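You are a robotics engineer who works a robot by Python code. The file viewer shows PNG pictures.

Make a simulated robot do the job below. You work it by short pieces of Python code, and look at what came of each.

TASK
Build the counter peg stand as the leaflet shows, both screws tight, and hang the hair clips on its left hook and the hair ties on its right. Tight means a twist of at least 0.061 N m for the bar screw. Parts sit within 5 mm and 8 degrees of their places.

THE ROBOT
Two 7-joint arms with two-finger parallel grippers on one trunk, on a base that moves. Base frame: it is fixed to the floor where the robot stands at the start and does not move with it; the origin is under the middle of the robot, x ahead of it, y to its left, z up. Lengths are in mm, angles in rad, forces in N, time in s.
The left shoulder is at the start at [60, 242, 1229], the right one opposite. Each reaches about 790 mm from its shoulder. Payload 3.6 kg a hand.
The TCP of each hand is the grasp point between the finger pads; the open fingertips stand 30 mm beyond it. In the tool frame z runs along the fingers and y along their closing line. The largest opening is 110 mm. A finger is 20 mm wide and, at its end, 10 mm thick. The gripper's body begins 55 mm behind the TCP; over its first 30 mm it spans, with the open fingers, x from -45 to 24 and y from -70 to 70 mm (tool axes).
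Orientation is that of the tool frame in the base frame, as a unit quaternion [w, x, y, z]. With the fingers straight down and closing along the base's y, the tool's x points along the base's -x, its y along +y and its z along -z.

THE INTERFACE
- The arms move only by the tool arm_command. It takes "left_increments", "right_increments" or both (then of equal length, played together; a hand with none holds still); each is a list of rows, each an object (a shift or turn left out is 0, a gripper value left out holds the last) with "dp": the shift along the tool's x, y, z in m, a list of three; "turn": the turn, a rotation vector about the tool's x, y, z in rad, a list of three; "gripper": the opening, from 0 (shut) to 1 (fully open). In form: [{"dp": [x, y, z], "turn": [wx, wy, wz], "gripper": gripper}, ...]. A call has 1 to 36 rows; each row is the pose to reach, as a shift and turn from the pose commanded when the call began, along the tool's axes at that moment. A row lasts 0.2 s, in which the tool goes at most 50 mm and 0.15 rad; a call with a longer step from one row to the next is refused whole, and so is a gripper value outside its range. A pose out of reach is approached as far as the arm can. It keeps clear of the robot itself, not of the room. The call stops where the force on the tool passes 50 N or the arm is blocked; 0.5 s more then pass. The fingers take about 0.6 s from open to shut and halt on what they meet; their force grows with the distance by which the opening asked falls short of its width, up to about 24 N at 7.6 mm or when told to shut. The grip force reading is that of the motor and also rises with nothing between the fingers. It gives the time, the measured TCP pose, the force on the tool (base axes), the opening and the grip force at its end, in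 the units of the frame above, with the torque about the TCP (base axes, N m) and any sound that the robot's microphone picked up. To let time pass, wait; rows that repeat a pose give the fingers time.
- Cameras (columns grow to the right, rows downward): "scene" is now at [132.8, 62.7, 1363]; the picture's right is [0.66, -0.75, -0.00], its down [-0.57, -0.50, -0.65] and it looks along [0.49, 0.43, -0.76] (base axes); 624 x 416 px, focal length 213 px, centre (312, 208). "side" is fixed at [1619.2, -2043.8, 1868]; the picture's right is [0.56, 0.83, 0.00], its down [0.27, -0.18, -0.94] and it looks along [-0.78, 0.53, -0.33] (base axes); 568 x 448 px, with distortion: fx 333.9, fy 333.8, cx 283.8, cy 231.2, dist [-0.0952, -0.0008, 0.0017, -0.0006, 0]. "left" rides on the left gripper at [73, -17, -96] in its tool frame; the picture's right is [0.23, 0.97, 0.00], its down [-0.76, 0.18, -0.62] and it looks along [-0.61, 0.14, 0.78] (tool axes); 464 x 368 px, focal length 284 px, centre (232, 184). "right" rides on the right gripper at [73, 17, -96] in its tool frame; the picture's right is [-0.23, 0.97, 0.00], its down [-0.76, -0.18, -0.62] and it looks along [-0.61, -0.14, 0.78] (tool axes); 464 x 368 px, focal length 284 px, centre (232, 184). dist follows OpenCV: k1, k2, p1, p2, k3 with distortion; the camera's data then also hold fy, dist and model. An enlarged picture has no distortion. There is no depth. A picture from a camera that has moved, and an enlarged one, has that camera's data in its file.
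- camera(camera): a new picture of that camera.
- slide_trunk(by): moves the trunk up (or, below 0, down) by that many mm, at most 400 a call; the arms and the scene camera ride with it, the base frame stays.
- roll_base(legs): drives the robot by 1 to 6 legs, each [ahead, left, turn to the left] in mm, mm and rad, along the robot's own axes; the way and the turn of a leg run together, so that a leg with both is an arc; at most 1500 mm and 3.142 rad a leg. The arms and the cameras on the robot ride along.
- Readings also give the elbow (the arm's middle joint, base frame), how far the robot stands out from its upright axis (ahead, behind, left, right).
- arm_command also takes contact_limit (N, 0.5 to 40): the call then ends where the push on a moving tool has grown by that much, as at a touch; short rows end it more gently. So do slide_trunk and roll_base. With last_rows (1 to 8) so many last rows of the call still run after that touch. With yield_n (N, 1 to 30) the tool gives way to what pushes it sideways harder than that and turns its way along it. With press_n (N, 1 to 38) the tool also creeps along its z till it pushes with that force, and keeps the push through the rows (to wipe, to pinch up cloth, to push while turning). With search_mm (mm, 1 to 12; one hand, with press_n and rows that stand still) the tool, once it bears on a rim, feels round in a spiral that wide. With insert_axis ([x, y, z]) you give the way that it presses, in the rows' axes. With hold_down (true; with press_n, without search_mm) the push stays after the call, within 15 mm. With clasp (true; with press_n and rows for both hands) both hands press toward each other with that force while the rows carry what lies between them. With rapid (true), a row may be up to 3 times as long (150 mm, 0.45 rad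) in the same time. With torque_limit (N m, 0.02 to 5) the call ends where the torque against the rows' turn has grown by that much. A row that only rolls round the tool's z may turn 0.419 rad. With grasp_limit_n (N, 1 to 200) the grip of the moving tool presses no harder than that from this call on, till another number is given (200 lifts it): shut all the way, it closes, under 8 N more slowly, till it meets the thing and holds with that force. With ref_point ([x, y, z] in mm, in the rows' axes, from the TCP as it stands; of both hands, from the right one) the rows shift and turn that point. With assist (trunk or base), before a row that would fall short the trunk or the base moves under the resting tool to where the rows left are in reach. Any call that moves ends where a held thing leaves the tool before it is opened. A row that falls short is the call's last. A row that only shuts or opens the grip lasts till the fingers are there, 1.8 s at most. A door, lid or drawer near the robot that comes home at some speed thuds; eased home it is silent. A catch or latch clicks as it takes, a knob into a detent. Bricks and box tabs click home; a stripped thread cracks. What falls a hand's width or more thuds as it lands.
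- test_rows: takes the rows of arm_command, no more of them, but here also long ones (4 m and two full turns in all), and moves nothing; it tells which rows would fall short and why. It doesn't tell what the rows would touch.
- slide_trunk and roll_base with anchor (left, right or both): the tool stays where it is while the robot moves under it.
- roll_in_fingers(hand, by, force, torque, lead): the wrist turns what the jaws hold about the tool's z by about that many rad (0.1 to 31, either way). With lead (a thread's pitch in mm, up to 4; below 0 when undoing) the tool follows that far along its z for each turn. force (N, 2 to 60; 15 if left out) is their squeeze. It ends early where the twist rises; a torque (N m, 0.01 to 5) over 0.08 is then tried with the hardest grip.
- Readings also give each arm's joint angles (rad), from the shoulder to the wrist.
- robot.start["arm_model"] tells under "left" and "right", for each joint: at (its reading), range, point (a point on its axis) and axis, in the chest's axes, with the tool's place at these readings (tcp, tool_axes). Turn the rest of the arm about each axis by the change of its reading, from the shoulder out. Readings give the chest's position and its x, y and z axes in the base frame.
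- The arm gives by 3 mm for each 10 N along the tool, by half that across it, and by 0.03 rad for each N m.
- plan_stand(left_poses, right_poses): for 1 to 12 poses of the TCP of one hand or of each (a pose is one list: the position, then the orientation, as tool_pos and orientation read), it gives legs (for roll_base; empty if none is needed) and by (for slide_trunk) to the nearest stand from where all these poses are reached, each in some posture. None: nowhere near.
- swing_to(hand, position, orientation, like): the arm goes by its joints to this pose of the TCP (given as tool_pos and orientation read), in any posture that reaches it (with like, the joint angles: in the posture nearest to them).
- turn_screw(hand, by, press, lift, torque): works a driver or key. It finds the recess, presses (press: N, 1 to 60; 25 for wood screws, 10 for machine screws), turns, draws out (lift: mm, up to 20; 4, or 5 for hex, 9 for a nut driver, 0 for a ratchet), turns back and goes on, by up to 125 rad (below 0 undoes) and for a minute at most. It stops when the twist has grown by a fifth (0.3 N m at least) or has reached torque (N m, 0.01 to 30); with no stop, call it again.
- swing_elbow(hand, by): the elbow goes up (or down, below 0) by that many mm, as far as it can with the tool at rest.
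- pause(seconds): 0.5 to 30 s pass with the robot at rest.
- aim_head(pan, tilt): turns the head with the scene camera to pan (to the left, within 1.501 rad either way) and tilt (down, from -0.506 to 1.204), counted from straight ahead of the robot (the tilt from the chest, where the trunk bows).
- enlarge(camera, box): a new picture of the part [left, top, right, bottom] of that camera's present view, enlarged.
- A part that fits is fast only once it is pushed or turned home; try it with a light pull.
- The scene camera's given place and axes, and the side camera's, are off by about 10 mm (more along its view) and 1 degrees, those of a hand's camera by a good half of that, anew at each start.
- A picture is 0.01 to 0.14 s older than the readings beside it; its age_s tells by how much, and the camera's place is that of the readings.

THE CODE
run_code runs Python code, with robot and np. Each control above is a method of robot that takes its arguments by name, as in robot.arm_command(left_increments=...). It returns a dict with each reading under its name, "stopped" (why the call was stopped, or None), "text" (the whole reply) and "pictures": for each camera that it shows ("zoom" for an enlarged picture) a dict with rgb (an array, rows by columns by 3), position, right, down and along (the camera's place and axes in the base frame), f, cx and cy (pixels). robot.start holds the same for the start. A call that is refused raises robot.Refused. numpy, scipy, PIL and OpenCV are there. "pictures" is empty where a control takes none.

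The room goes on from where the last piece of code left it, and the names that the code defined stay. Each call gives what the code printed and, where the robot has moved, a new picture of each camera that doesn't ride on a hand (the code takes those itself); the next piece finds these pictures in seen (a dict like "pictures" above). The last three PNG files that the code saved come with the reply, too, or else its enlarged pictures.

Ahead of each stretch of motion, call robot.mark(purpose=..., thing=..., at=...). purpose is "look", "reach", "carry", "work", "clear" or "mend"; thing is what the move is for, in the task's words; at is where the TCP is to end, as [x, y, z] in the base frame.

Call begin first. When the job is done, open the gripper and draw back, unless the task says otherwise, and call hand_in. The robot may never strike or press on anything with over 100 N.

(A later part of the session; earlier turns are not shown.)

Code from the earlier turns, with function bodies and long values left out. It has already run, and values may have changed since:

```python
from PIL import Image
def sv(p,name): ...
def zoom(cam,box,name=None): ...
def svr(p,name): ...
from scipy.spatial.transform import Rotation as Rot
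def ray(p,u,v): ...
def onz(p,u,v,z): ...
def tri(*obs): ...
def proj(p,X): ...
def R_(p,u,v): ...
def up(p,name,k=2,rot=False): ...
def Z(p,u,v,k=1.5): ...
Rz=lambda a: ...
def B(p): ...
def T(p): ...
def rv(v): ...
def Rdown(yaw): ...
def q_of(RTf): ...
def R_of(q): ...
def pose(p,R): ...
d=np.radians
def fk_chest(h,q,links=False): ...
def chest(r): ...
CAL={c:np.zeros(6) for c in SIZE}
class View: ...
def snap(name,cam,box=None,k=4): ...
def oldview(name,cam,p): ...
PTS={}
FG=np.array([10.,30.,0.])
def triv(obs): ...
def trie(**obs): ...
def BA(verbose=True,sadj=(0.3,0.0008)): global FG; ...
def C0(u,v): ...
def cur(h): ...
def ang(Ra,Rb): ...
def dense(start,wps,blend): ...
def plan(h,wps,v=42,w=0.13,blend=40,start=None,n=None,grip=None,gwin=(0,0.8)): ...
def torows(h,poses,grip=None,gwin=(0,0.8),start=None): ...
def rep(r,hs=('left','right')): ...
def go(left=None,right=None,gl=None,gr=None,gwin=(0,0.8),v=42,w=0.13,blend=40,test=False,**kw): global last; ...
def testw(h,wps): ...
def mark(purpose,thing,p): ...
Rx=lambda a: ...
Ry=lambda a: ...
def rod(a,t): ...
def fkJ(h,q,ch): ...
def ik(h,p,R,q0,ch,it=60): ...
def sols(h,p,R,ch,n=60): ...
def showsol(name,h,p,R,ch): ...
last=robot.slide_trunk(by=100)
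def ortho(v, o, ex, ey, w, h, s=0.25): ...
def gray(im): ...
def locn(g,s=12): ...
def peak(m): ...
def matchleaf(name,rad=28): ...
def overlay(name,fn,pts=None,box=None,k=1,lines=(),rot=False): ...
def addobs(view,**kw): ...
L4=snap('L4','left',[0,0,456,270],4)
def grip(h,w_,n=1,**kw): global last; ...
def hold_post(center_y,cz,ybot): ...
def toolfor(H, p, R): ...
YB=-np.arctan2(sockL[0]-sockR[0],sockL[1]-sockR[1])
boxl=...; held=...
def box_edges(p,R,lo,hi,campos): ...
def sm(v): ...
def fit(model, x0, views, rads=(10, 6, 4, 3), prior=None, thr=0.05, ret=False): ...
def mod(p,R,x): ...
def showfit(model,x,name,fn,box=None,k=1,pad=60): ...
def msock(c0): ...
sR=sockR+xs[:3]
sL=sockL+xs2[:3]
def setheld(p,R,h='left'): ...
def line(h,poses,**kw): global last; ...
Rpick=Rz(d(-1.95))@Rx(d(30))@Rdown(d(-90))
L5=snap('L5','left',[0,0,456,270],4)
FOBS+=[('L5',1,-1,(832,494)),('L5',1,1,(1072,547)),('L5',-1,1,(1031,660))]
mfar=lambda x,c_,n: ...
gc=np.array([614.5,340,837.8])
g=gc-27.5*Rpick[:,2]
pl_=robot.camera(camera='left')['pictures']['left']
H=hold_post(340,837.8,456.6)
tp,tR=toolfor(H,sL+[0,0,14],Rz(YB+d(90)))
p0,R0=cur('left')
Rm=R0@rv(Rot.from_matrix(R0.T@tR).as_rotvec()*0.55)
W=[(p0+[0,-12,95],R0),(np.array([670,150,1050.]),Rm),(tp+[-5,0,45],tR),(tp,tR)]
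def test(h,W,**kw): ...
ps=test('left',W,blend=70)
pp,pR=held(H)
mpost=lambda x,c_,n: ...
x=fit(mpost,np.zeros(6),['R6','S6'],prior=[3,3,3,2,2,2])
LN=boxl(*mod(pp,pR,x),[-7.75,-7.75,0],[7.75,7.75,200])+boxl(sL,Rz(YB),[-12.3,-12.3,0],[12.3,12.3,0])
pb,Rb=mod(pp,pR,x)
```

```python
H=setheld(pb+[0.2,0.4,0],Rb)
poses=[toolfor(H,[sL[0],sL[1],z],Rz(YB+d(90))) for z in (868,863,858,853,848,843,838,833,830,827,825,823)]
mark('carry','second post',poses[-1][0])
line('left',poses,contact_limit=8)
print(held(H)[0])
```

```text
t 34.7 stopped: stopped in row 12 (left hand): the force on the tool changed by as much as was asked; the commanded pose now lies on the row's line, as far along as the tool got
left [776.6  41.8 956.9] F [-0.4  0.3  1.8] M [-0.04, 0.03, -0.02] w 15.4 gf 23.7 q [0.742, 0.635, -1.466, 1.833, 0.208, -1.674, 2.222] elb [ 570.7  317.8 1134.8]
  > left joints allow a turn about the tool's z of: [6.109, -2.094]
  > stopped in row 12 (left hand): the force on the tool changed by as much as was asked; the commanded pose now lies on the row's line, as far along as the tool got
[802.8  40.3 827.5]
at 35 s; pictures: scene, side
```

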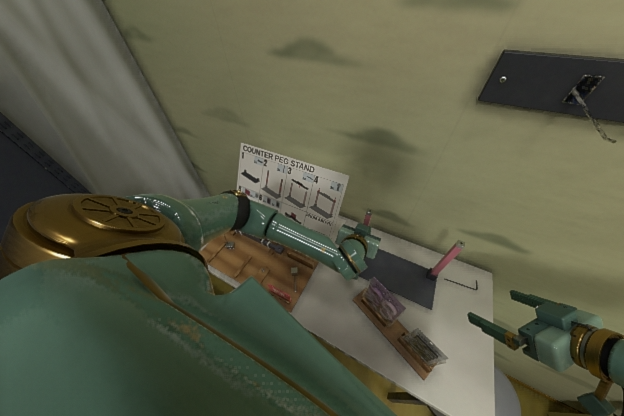

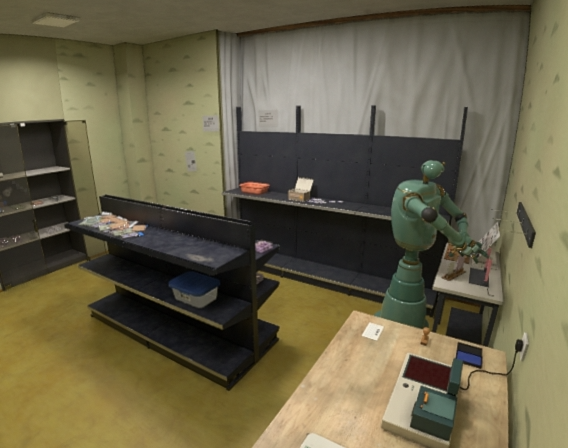

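```python
p0,R0=cur('left')
bc=(PTS['barR']+PTS['barL'])/2; yb=-np.arctan2(*(PTS['barL']-PTS['barR'])[:2]); print(bc,np.degrees(yb))
Rbar=Rz(yb)@Rdown(d(-90)); g=np.array([bc[0],bc[1],877.]); pre=g+[0,0,55]
back=p0+[-48,6,50]
mark('clear','second post',back)
grip('left',30)
Rm=R0@rv(Rot.from_matrix(R0.T@Rbar).as_rotvec()*0.6)
W=[(back,R0),(np.array([665,260,1020.]),Rm),(pre+[0,-10,45],Rbar),(pre,Rbar)]
mark('reach','bar',pre)
go(left=W,blend=60)
L7=snap('L7','left',[0,0,456,270],4); R7=snap('R7','right',[100,0,440,270],4); S7=snap('S7','scene',[330,200,484,300],6)
overlay('L7','a.png',PTS)
TOPS={}
for nm,s_ in(('R',sR),('L',sL)):
    pp=np.array([s_[0],s_[1],827.]); pR=Rz(YB)
    mpost=lambda x,c_,n:box_edges(*mod(pp,pR,x),[-7.75,-7.75,32],[7.75,7.75,200],c_)
    x=fit(mpost,np.zeros(6),['R7','S7'],prior=[2,2,3,2,2,2]); a_,b_=mod(pp,pR,x); TOPS[nm]=a_+200*b_[:,2]; print(nm,a_,TOPS[nm])
LN=[l for t in TOPS.values() for l in boxl(t,Rz(YB),[-7.75,-7.75,0],[7.75,7.75,0])]
overlay('R7','b.png',lines=LN); overlay('S7','c.png',lines=LN,k=1.5)
```

```text
[656.3 407.2 863.1] -1.7161612346053872
t 35.2 stopped: None
left [775.8  42.  957.4] F [-0.4  1.  -0.6] M [0.0, 0.02, -0.03] w 30.3 gf 0.1 q [0.742, 0.634, -1.466, 1.831, 0.208, -1.674, 2.222] elb [ 572.7  315.8 1133.2]
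  > left joints allow a turn about the tool's z of: [6.109, -2.094]
t 39.2 stopped: None
left [657.4 407.8 931.1] F [-0.4 -0.4 -0.4] M [0.01, 0.02, 0.02] w 30.3 gf 0.0 q [0.813, 1.557, -1.508, 1.801, 1.63, -1.005, -0.761] elb [ 464.3  499.7 1317. ]
  > left joints allow a turn about the tool's z of: [2.269, -3.665]
  err [ 1.1  0.7 -0.9] [-0.2, 0.55, -0.02]
fit [0.2, 0.43, 0.34, 0.06, 0.28, 1.04] n [147, 108] med 0.45 inl 0.90
R [ 793.5 -198.4  827.3] [ 794.4 -198.6 1027.3]
fit [-0.49, 0.23, 0.36, -0.09, 0.3, -0.17] n [140, 75] med 0.20 inl 0.95
L [800.8  42.4 827.4] [ 801.9   42.7 1027.4]
at 39 s; pictures: scene, side, a.png, b.png, c.png
```

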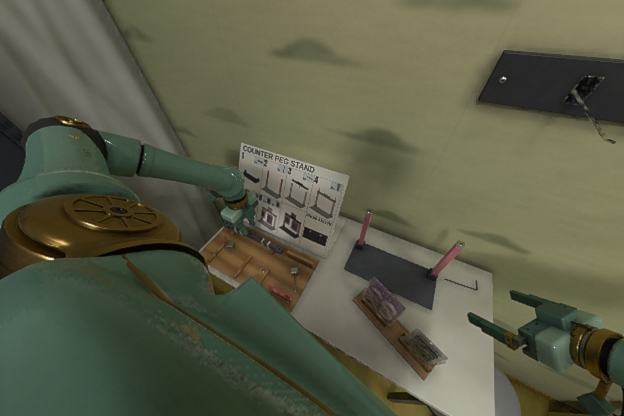

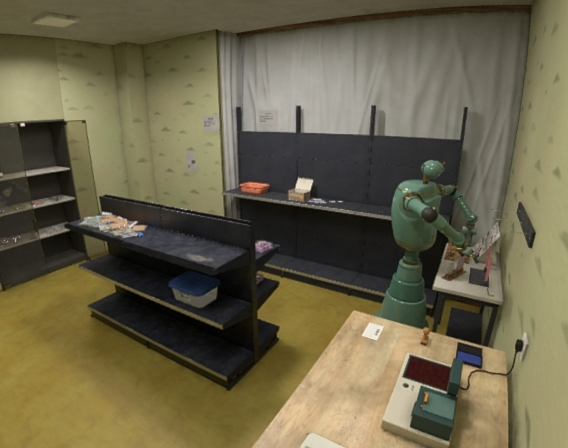

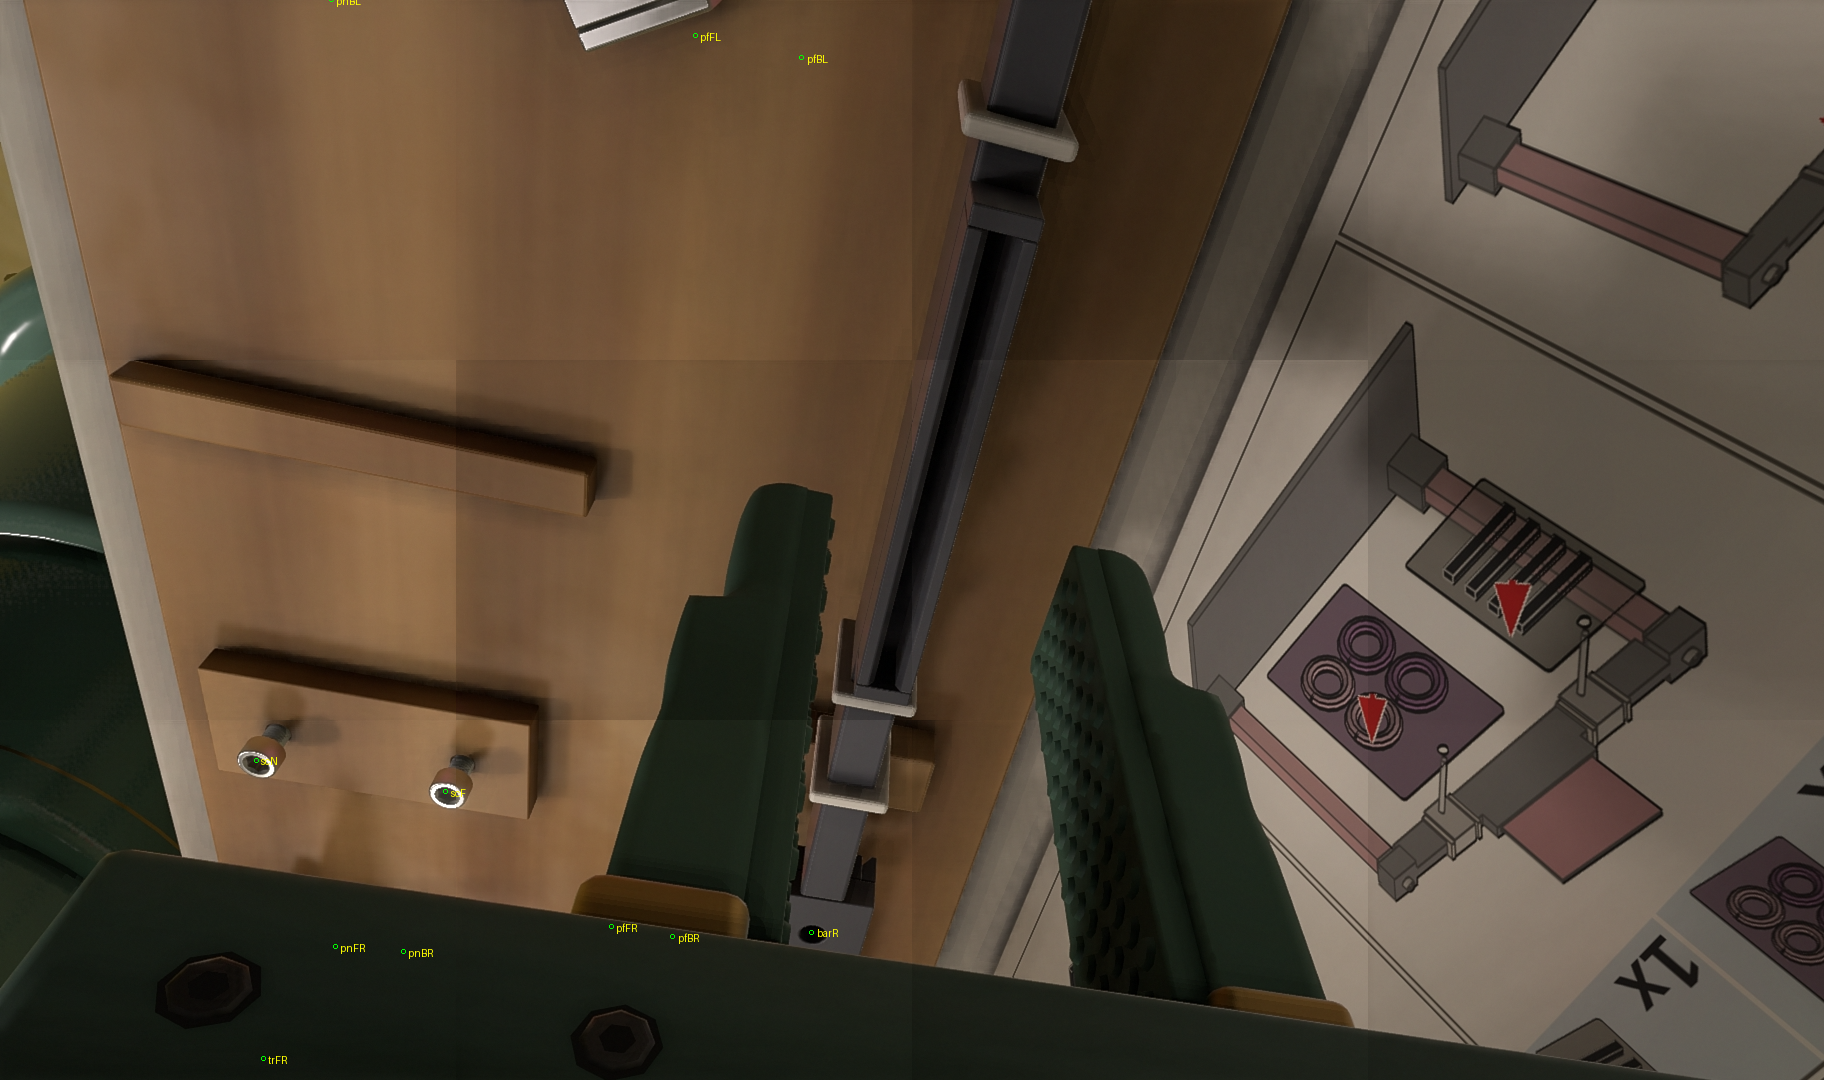

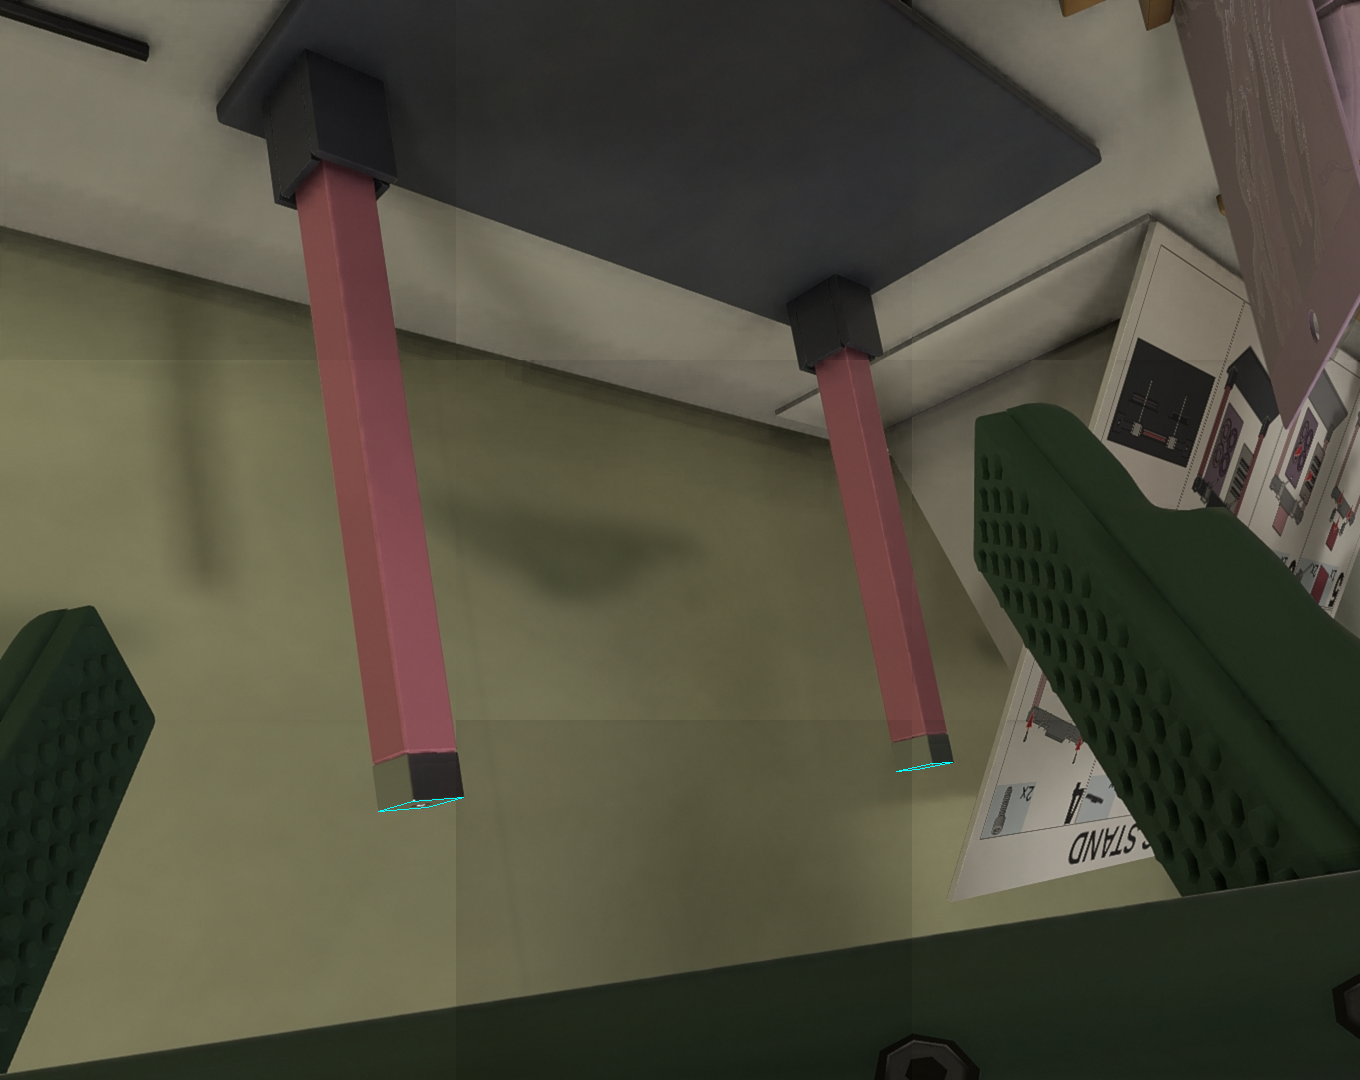

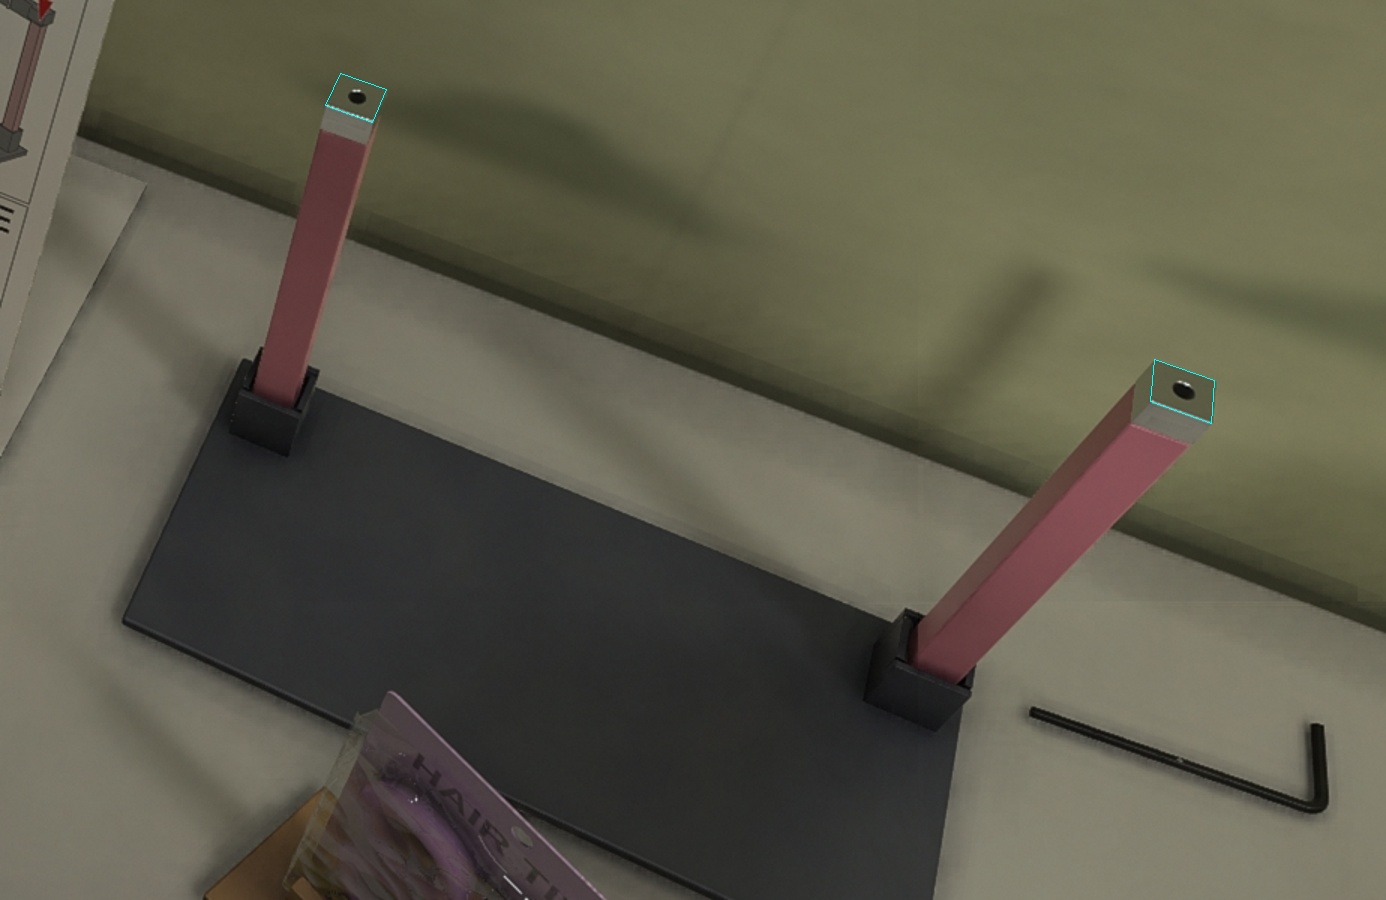

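```python
def multi(p,R,boxes,campos,nseg=None,extra=()):
    c=R.T@(campos-p); A=[];Bq=[];V_=[]
    for bi,(lo,hi) in enumerate(boxes):
        for ei,(a_,b_,vis) in enumerate(box_edges(np.zeros(3),np.eye(3),lo,hi,c)):
            m=1 if nseg is None else nseg[bi][ei//4]
            for k in range(m): A.append(a_+(b_-a_)*k/m);Bq.append(a_+(b_-a_)*(k+1)/m);V_.append(vis)
    A=np.array(A);Bq=np.array(Bq);V_=np.array(V_); M=(A+Bq)/2; D=c-M; D/=np.linalg.norm(D,axis=1)[:,None]; M=M+D*0.6
    for lo,hi in boxes:
        t1=(np.array(lo)+0.05-M)/(D+1e-12);t2=(np.array(hi)-0.05-M)/(D+1e-12)
        tn=np.minimum(t1,t2).max(1);tf=np.maximum(t1,t2).min(1); V_&=~((tn<tf)&(tf>0))
    return [(p+R@a_,p+R@b_,v_) for a_,b_,v_ in zip(A,Bq,V_)]+list(extra)
def barboxes(D):
    sp,eh,ez,bx,bz,sx,sy,sz,c1,c2,cx,ct=D
    bs=[([-eh,s*sp-eh,-ez],[eh,s*sp+eh,0]) for s in(-1,1)]+[([-bx,-sp+eh,-bz],[bx,sp-eh,0]),([-sx,-sy,0],[sx,sy,sz])]
    bs+=[([-cx,s*c_-1.4,-bz-ct],[cx,s*c_+1.4,ct]) for s in(-1,1) for c_ in(c1,c2)]
    return bs
BSEG=[(2,2,1)]*2+[(1,18,1),(1,6,1)]+[(1,1,2)]*4
D0=np.array([120.3,11.8,14.5,4.5,18,5,40,12.5,49.3,74,7,3])
mbar=lambda x,c_,n:multi(*mod(bc,Rz(yb),x),barboxes(x[6:]),c_,BSEG)
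x=fit(mbar,np.r_[np.zeros(6),D0],['L1','L3','L4','L5','L7','S1'],rads=(8,6,4,3),prior=np.r_[[2,2,2,1,1,1],np.ones(12)*1.5],thr=0.03)
DB=x[6:].copy(); bp,bR=mod(bc,Rz(yb),x); print(bp)
showfit(mbar,x,'L4','a.png'); showfit(mbar,x,'S1','b.png'); showfit(mbar,x,'L7','c.png')
```

```text
fit [0.08, -0.33, 0.28, 0.08, 0.22, -0.04, 120.04, 11.91, 15.45, 4.79, 21.52, 4.92, 39.05, 11.49, 49.44, 74.94, 7.89, 4.1] n [485, 486, 557, 218, 547, 311] med 0.53 inl 0.82
[656.4 406.8 863.4]
at 39 s; pictures: a.png, b.png, c.png
```

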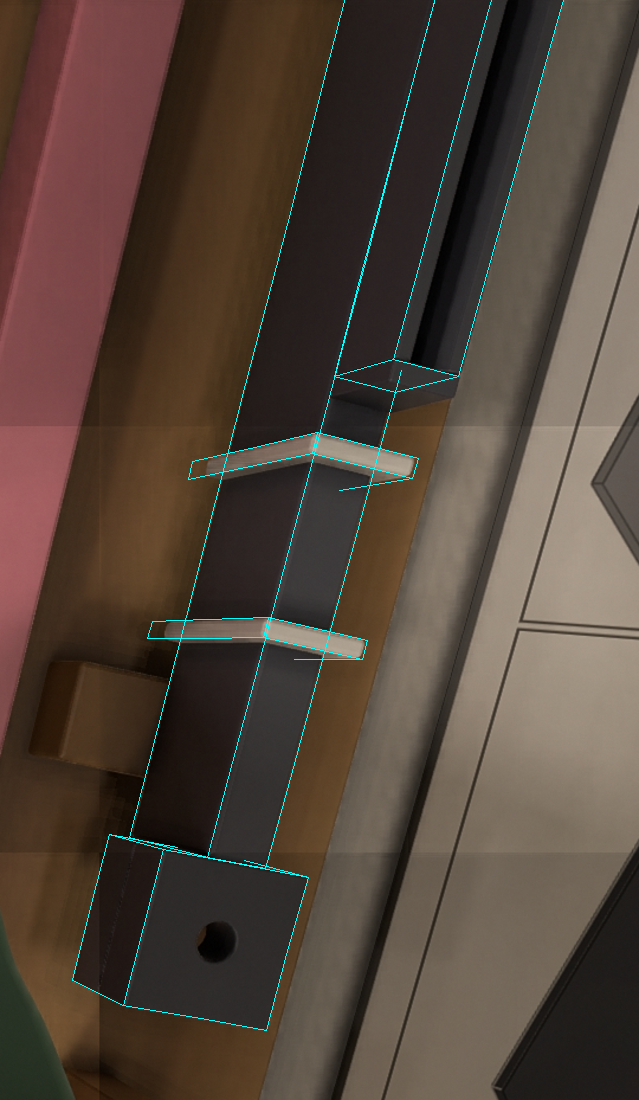

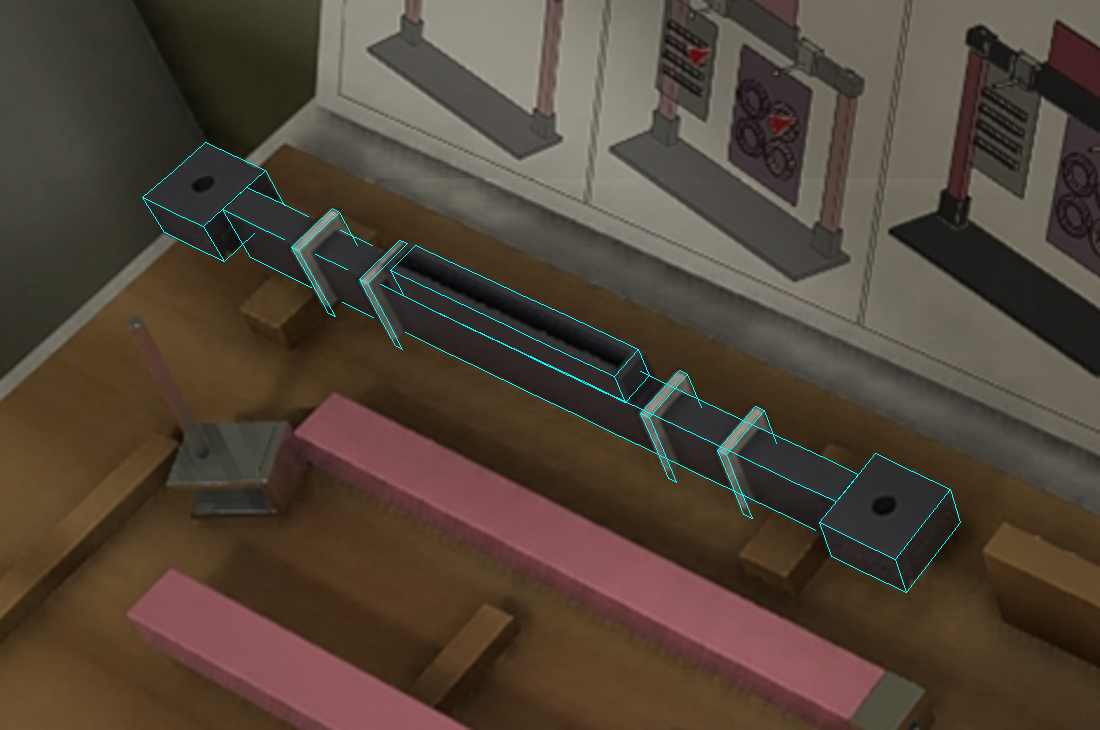

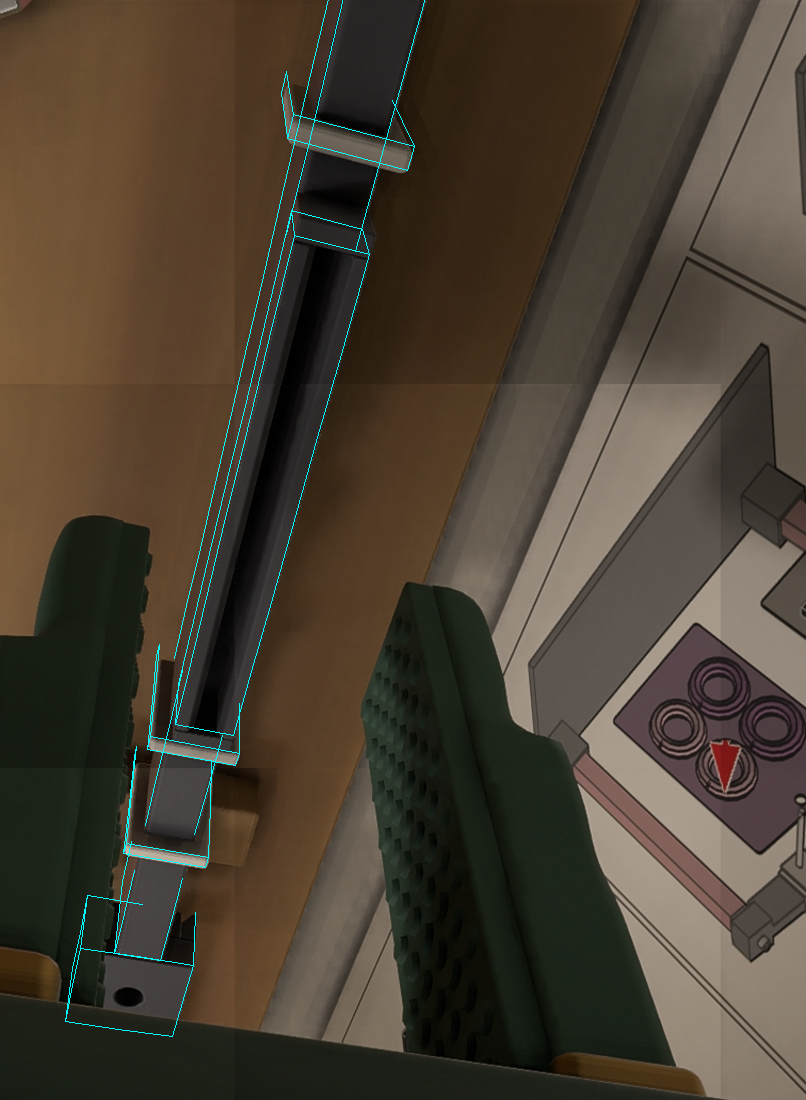

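```python
Rbar=Rz(yb)@Rdown(d(-90)); g=np.array([bp[0],bp[1],875.])
mark('reach','bar',g)
go(left=[(g,Rbar)],v=22)
assert last['stopped'] is None and np.linalg.norm(last['left_wrist_force'])<4
grip('left',0)
L8=snap('L8','left',[170,0,300,270],4)
p0,R0=cur('left'); hb=R0.T@(bp-p0); hb[1]=0
Rh=np.array([R0[:,1],np.cross([0,0,1.],R0[:,1]),[0,0,1]]).T; Rh[:,1]/=np.linalg.norm(Rh[:,1]); Rh[:,2]=np.cross(Rh[:,0],Rh[:,1])
H=(hb,R0.T@Rh); print(H[0])
tc=(TOPS['L']+TOPS['R'])/2; yt=-np.arctan2(*(TOPS['L']-TOPS['R'])[:2]); print(tc,np.degrees(yt))
tp,tR=toolfor(H,tc+[0,0,25],Rz(yt))
W=[(p0+[-3,0,95],R0),(np.array([700,160,1110.]),tR),(tp+[0,0,45],tR),(tp,tR)]
ps=test('left',W,blend=60)
```

```text
t 40.7 stopped: None
left [657.  407.1 873.6] F [-0.8  0.4 -0.5] M [-0.02, 0.0, -0.01] w 30.3 gf 0.1 q [0.735, 1.431, -1.548, 1.66, 1.538, -0.862, -0.78] elb [ 480.9  489.6 1284.6]
  > left joints allow a turn about the tool's z of: [2.094, -3.665]
  err [ 0.7  0.3 -1.4] [0.0, 0.0, 0.08]
t 41.2 stopped: None
left [657.3 407.3 873.3] F [0.8 0.4 0.1] M [-0.01, 0.03, 0.0] w 9.9 gf 24.2 q [0.733, 1.433, -1.548, 1.662, 1.527, -0.859, -0.771] elb [ 480.9  489.6 1284.6]
  > left joints allow a turn about the tool's z of: [2.094, -3.665]
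[-0.5  0.   9.9]
[ 798.2  -78.  1027.3] -1.7686538826785525
18 every row is in reach
at 41 s; pictures: scene, side, 235_zoom.png, 236_zoom.png, 237_zoom.png
```

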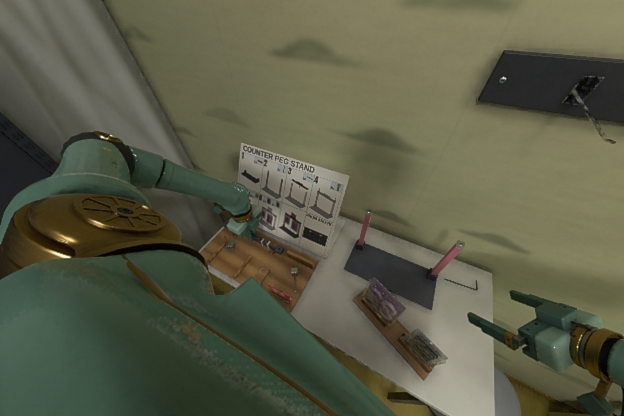

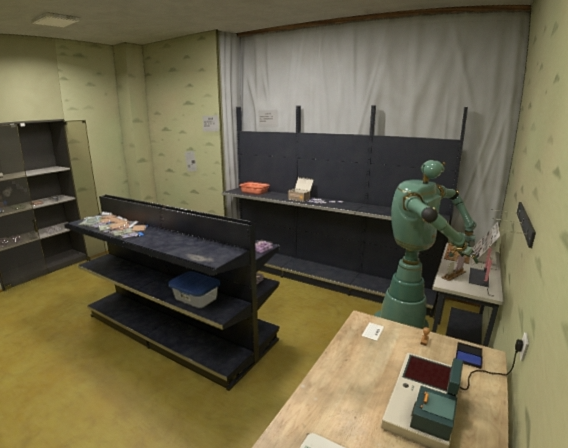

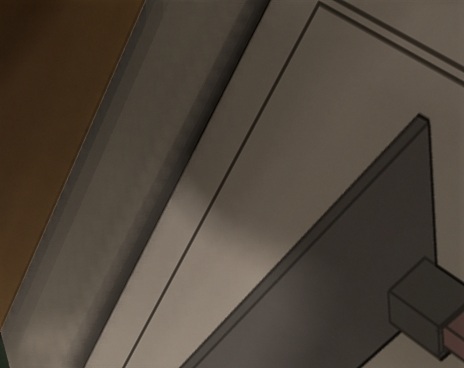

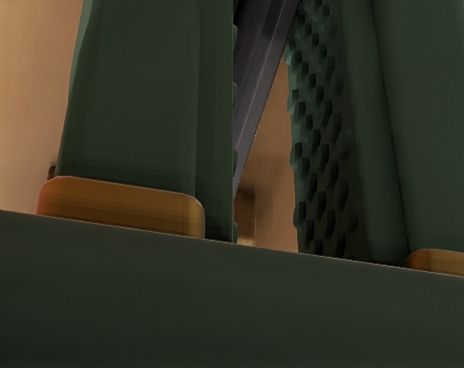

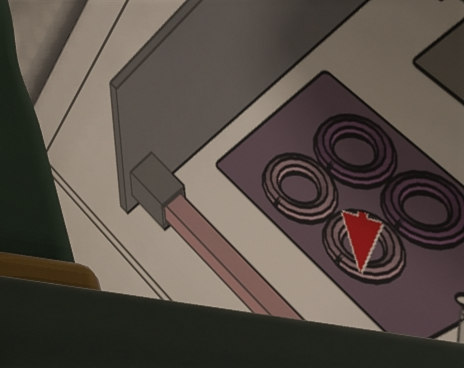

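```python
tp,tR=toolfor(H,tc+[0,0,29],Rz(yt))
W=[(p0+[-3,0,95],R0),(np.array([700,160,1110.]),tR),(tp+[0,0,42],tR),(tp,tR)]
mark('carry','bar',tp)
go(left=W,blend=60)
R9=snap('R9','right',[150,90,378,270],4); S9=snap('S9','scene',[330,180,484,300],6)
pp,pR=held(H)
mb=lambda x,c_,n:multi(*mod(pp,pR,x),barboxes(DB),c_,BSEG)
x=fit(mb,np.zeros(6),['R9','S9'],prior=[3,3,3,2,2,2],thr=0.03)
pb,Rb=mod(pp,pR,x)
for s_,n in((1,'L'),(-1,'R')): print(n,pb+Rb@[0,120*s_,0]-TOPS[n])
showfit(mb,x,'R9','a.png'); showfit(mb,x,'S9','b.png')
```

```text
t 45.4 stopped: None
left [ 797.9  -78.7 1068.9] F [-0.2 -0.7 -1.8] M [-0.0, 0.01, 0.01] w 9.9 gf 23.7 q [1.332, 0.248, -1.354, 1.218, 1.904, -1.963, 0.232] elb [ 661.4  177.2 1257.1]
  > left joints allow a turn about the tool's z of: [3.316, -3.316]
  err [-0.2 -1.2  2.6] [0.07, -0.04, 0.29]
fit [-1.43, 0.14, -2.82, -1.02, -0.87, -0.89] n [218, 405] med 0.71 inl 0.81
L [-0.4 -1.8 26.9]
R [-2.9 -0.3 30.8]
at 45 s; pictures: scene, side, a.png, b.png
```

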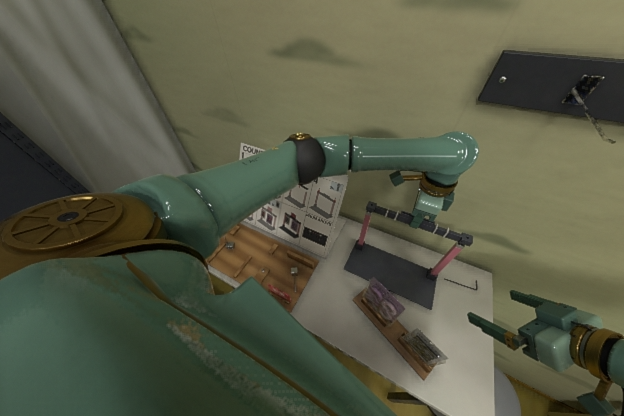

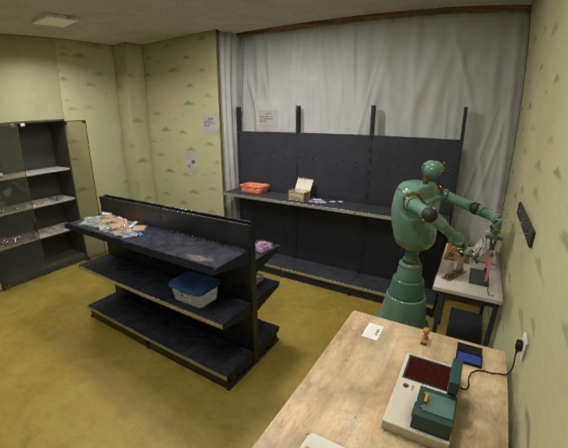

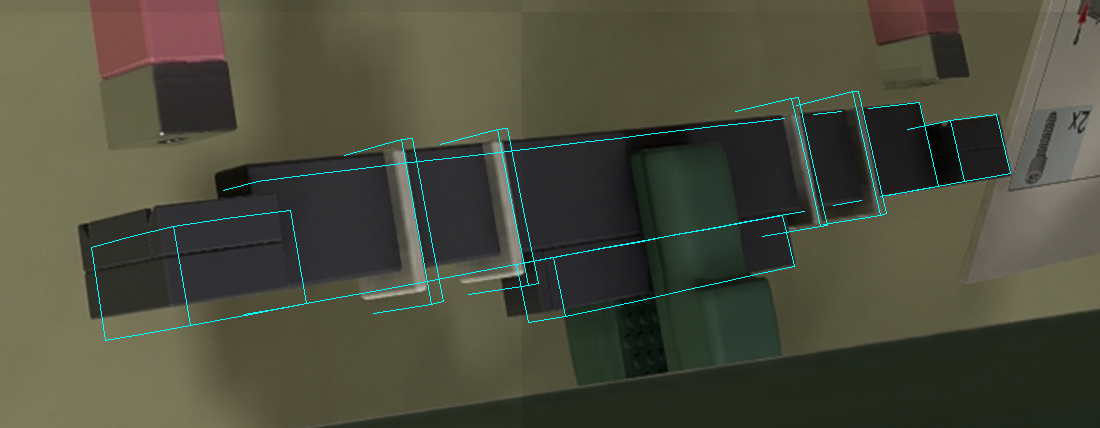

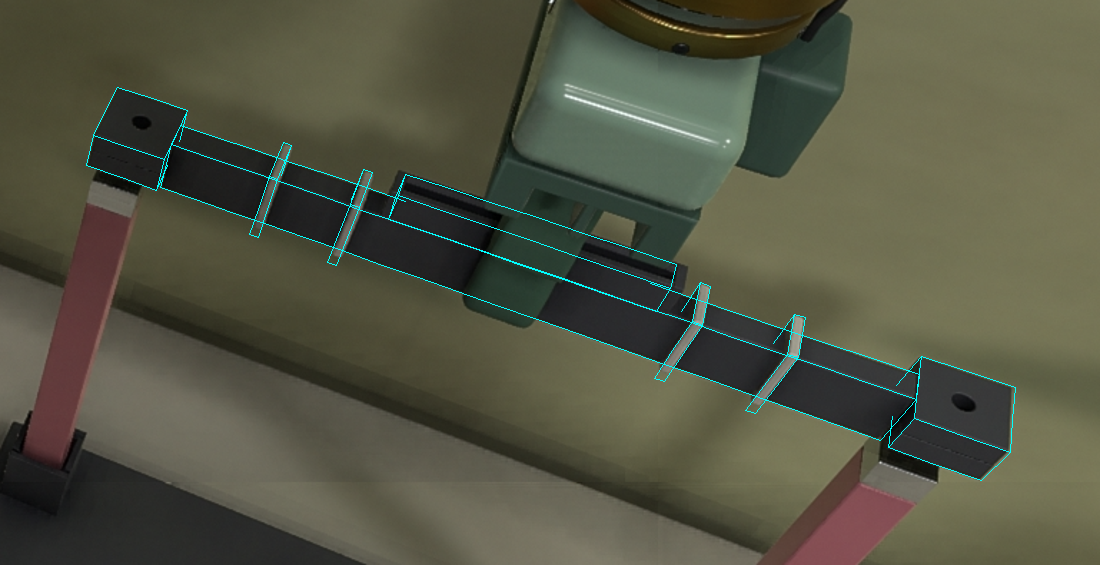

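```python
def barboxes(D):
    sp,eh,ez,bx,bz,sx,sy,sz,c1,c2,cx,ct=D
    bs=[([-eh,s*sp-eh,-ez],[eh,s*sp+eh,0]) for s in(-1,1)]+[([-bx,-sp+eh,-bz],[bx,sp-eh,0]),([-sx,-sy,0],[sx,sy,sz])]
    bs+=[([-cx,s*c_-1.4,-bz],[cx,s*c_+1.4,ct]) for s in(-1,1) for c_ in(c1,c2)]
    return bs
DB[6]=42
mb=lambda x,c_,n:multi(*mod(pp,pR,x),barboxes(x[6:]),c_,BSEG)
x=fit(mb,np.r_[0,0,-4,0,0,0,DB],['R9','S9'],rads=(20,14,10,6,4,3),prior=np.r_[[3,3,3,2,2,2],np.ones(12)*0.5],thr=0.03)
pb,Rb=mod(pp,pR,x)
for s_,n in((1,'L'),(-1,'R')): print(n,pb+Rb@[0,120*s_,0]-TOPS[n])
showfit(mb,x,'R9','a.png'); showfit(mb,x,'S9','b.png')
```

```text
fit [0.1, -0.37, -4.49, -0.12, -0.24, -0.11, 120.28, 11.95, 15.6, 4.7, 21.53, 4.95, 42.06, 12.23, 49.36, 75.04, 7.77, 4.37] n [381, 383] med 0.29 inl 0.94
L [-0.5 -2.3 27. ]
R [ 0.3 -0.9 27.3]
at 45 s; pictures: a.png, b.png
```

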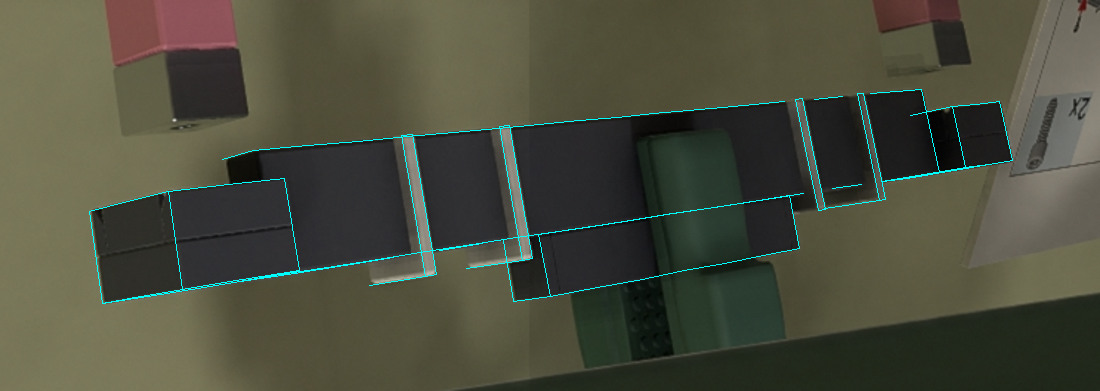

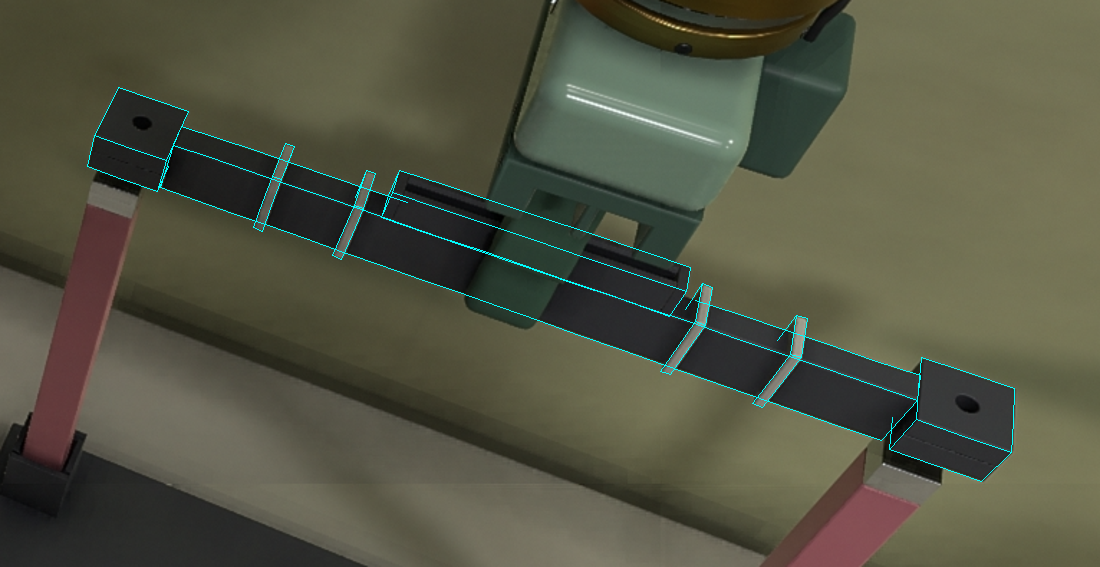

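```python
DB=x[6:].copy(); H=setheld(pb,Rb)
poses=[toolfor(H,[tc[0],tc[1],z],Rz(yt)) for z in (1052,1049,1046,1043,1040,1037,1035,1033,1031)]
mark('carry','bar',poses[-1][0])
line('left',poses,contact_limit=8)
print(held(H)[0])
R10=snap('R10','right',[150,90,378,270],4); S10=snap('S10','scene',[330,180,484,300],6)
pp,pR=held(H)
mb=lambda x,c_,n:multi(*mod(pp,pR,x),barboxes(DB),c_,BSEG)
x=fit(mb,np.zeros(6),['R10','S10'],rads=(14,10,6,4,3),prior=[3,3,3,2,2,2],thr=0.03)
pb,Rb=mod(pp,pR,x)
for s_,n in((1,'L'),(-1,'R')): print(n,pb+Rb@[0,120*s_,0]-TOPS[n])
showfit(mb,x,'R10','a.png'); showfit(mb,x,'S10','b.png')
```

```text
t 48.0 stopped: stopped in row 9 (left hand): the force on the tool changed by as much as was asked; the commanded pose now lies on the row's line, as far along as the tool got
left [ 798.2  -76.7 1049.1] F [-0.4 -0.5 -1.7] M [0.01, -0.04, -0.03] w 9.9 gf 23.7 q [1.297, 0.241, -1.356, 1.194, 1.855, -1.925, 0.195] elb [ 661.5  176.2 1247.4]
  > left joints allow a turn about the tool's z of: [3.142, -2.967]
  > stopped in row 9 (left hand): the force on the tool changed by as much as was asked; the commanded pose now lies on the row's line, as far along as the tool got
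[ 798.3  -77.5 1034.7]
fit [0.66, -0.48, 0.82, -0.04, -0.14, -0.03] n [394, 386] med 0.40 inl 0.91
L [ 0.4 -0.7  8.2]
R [1.1 0.7 8.1]
at 48 s; pictures: scene, side, a.png, b.png
```

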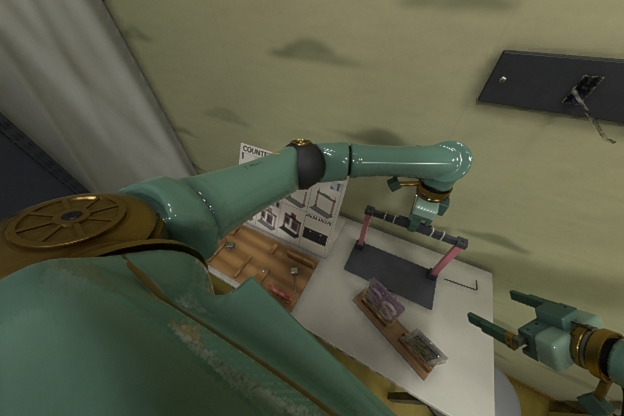

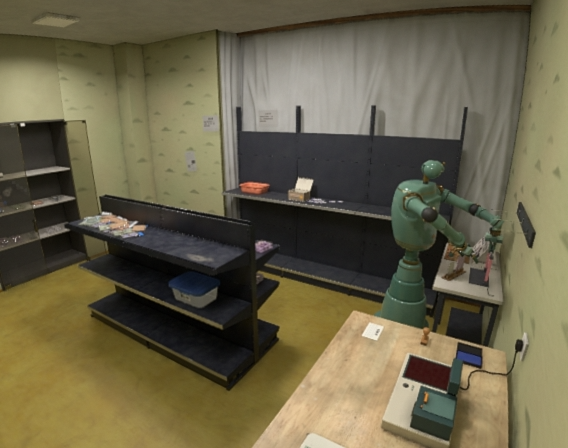

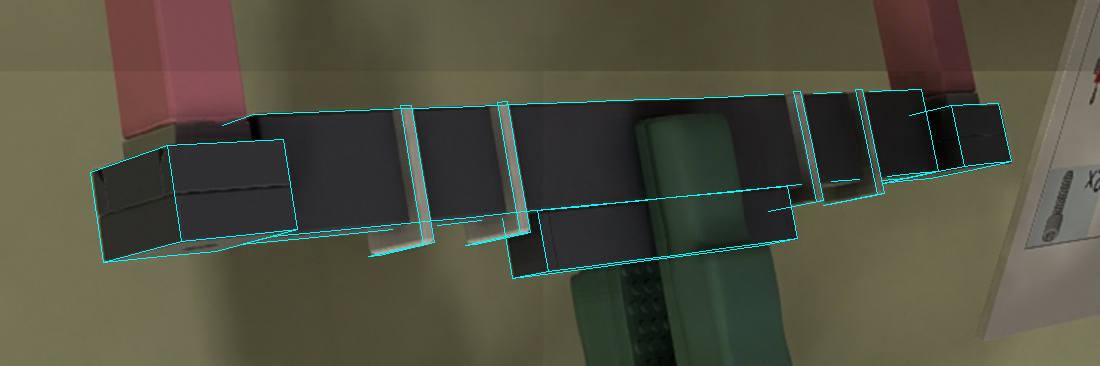

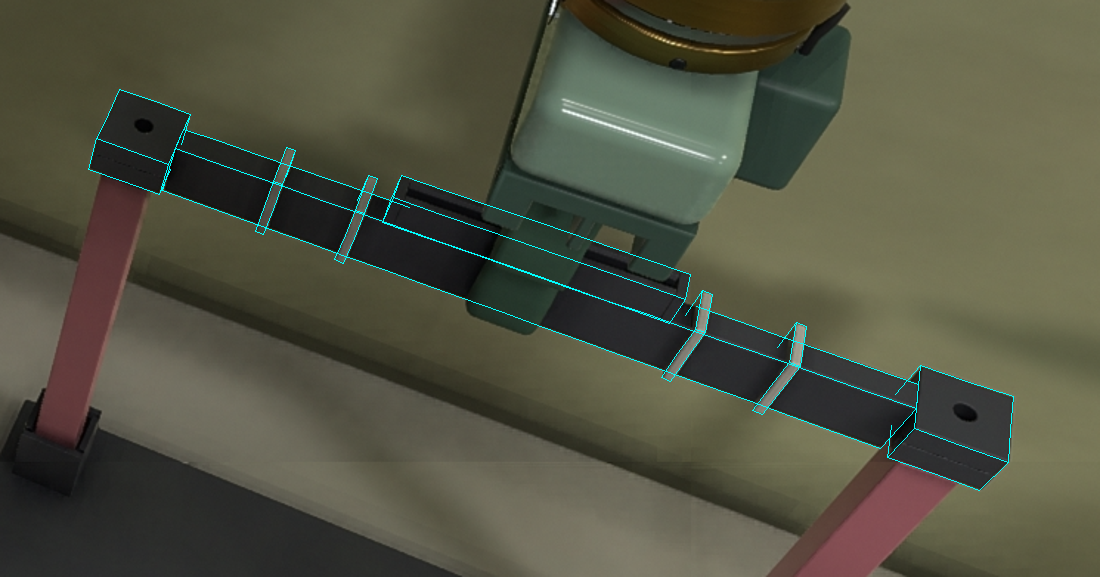

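```python
L10=snap('L10','left',[170,0,300,270],4)
def finger_model(h,w=None):
    p,R=cur(h); w=last[h+'_gripper_width'] if w is None else w
    return [l for s in(-1,1) for l in boxl(p,R,[-10,min(s*w/2,s*(w/2+10)),5],[10,max(s*w/2,s*(w/2+10)),30])]
Image.fromarray(np.hstack([L8.img,L10.img])).save('a.png')
uv=R10.proj(cur('left')[0]); overlay('R10','b.png',lines=finger_model('left'),box=[int(uv[0]-130),int(uv[1]-170),int(uv[0]+130),int(uv[1]+60)],k=4)
uv=S10.proj(cur('left')[0]); overlay('S10','c.png',lines=finger_model('left'),box=[int(uv[0]-130),int(uv[1]-100),int(uv[0]+100),int(uv[1]+130)],k=4)
print(L8.R0.T@(L8.tp-L8.p0),L10.R0.T@(L10.tp-L10.p0))
```

```text
[  1.1  -2.  123.8] [ -0.7  -0.7 120.2]
at 48 s; pictures: a.png, b.png, c.png
```

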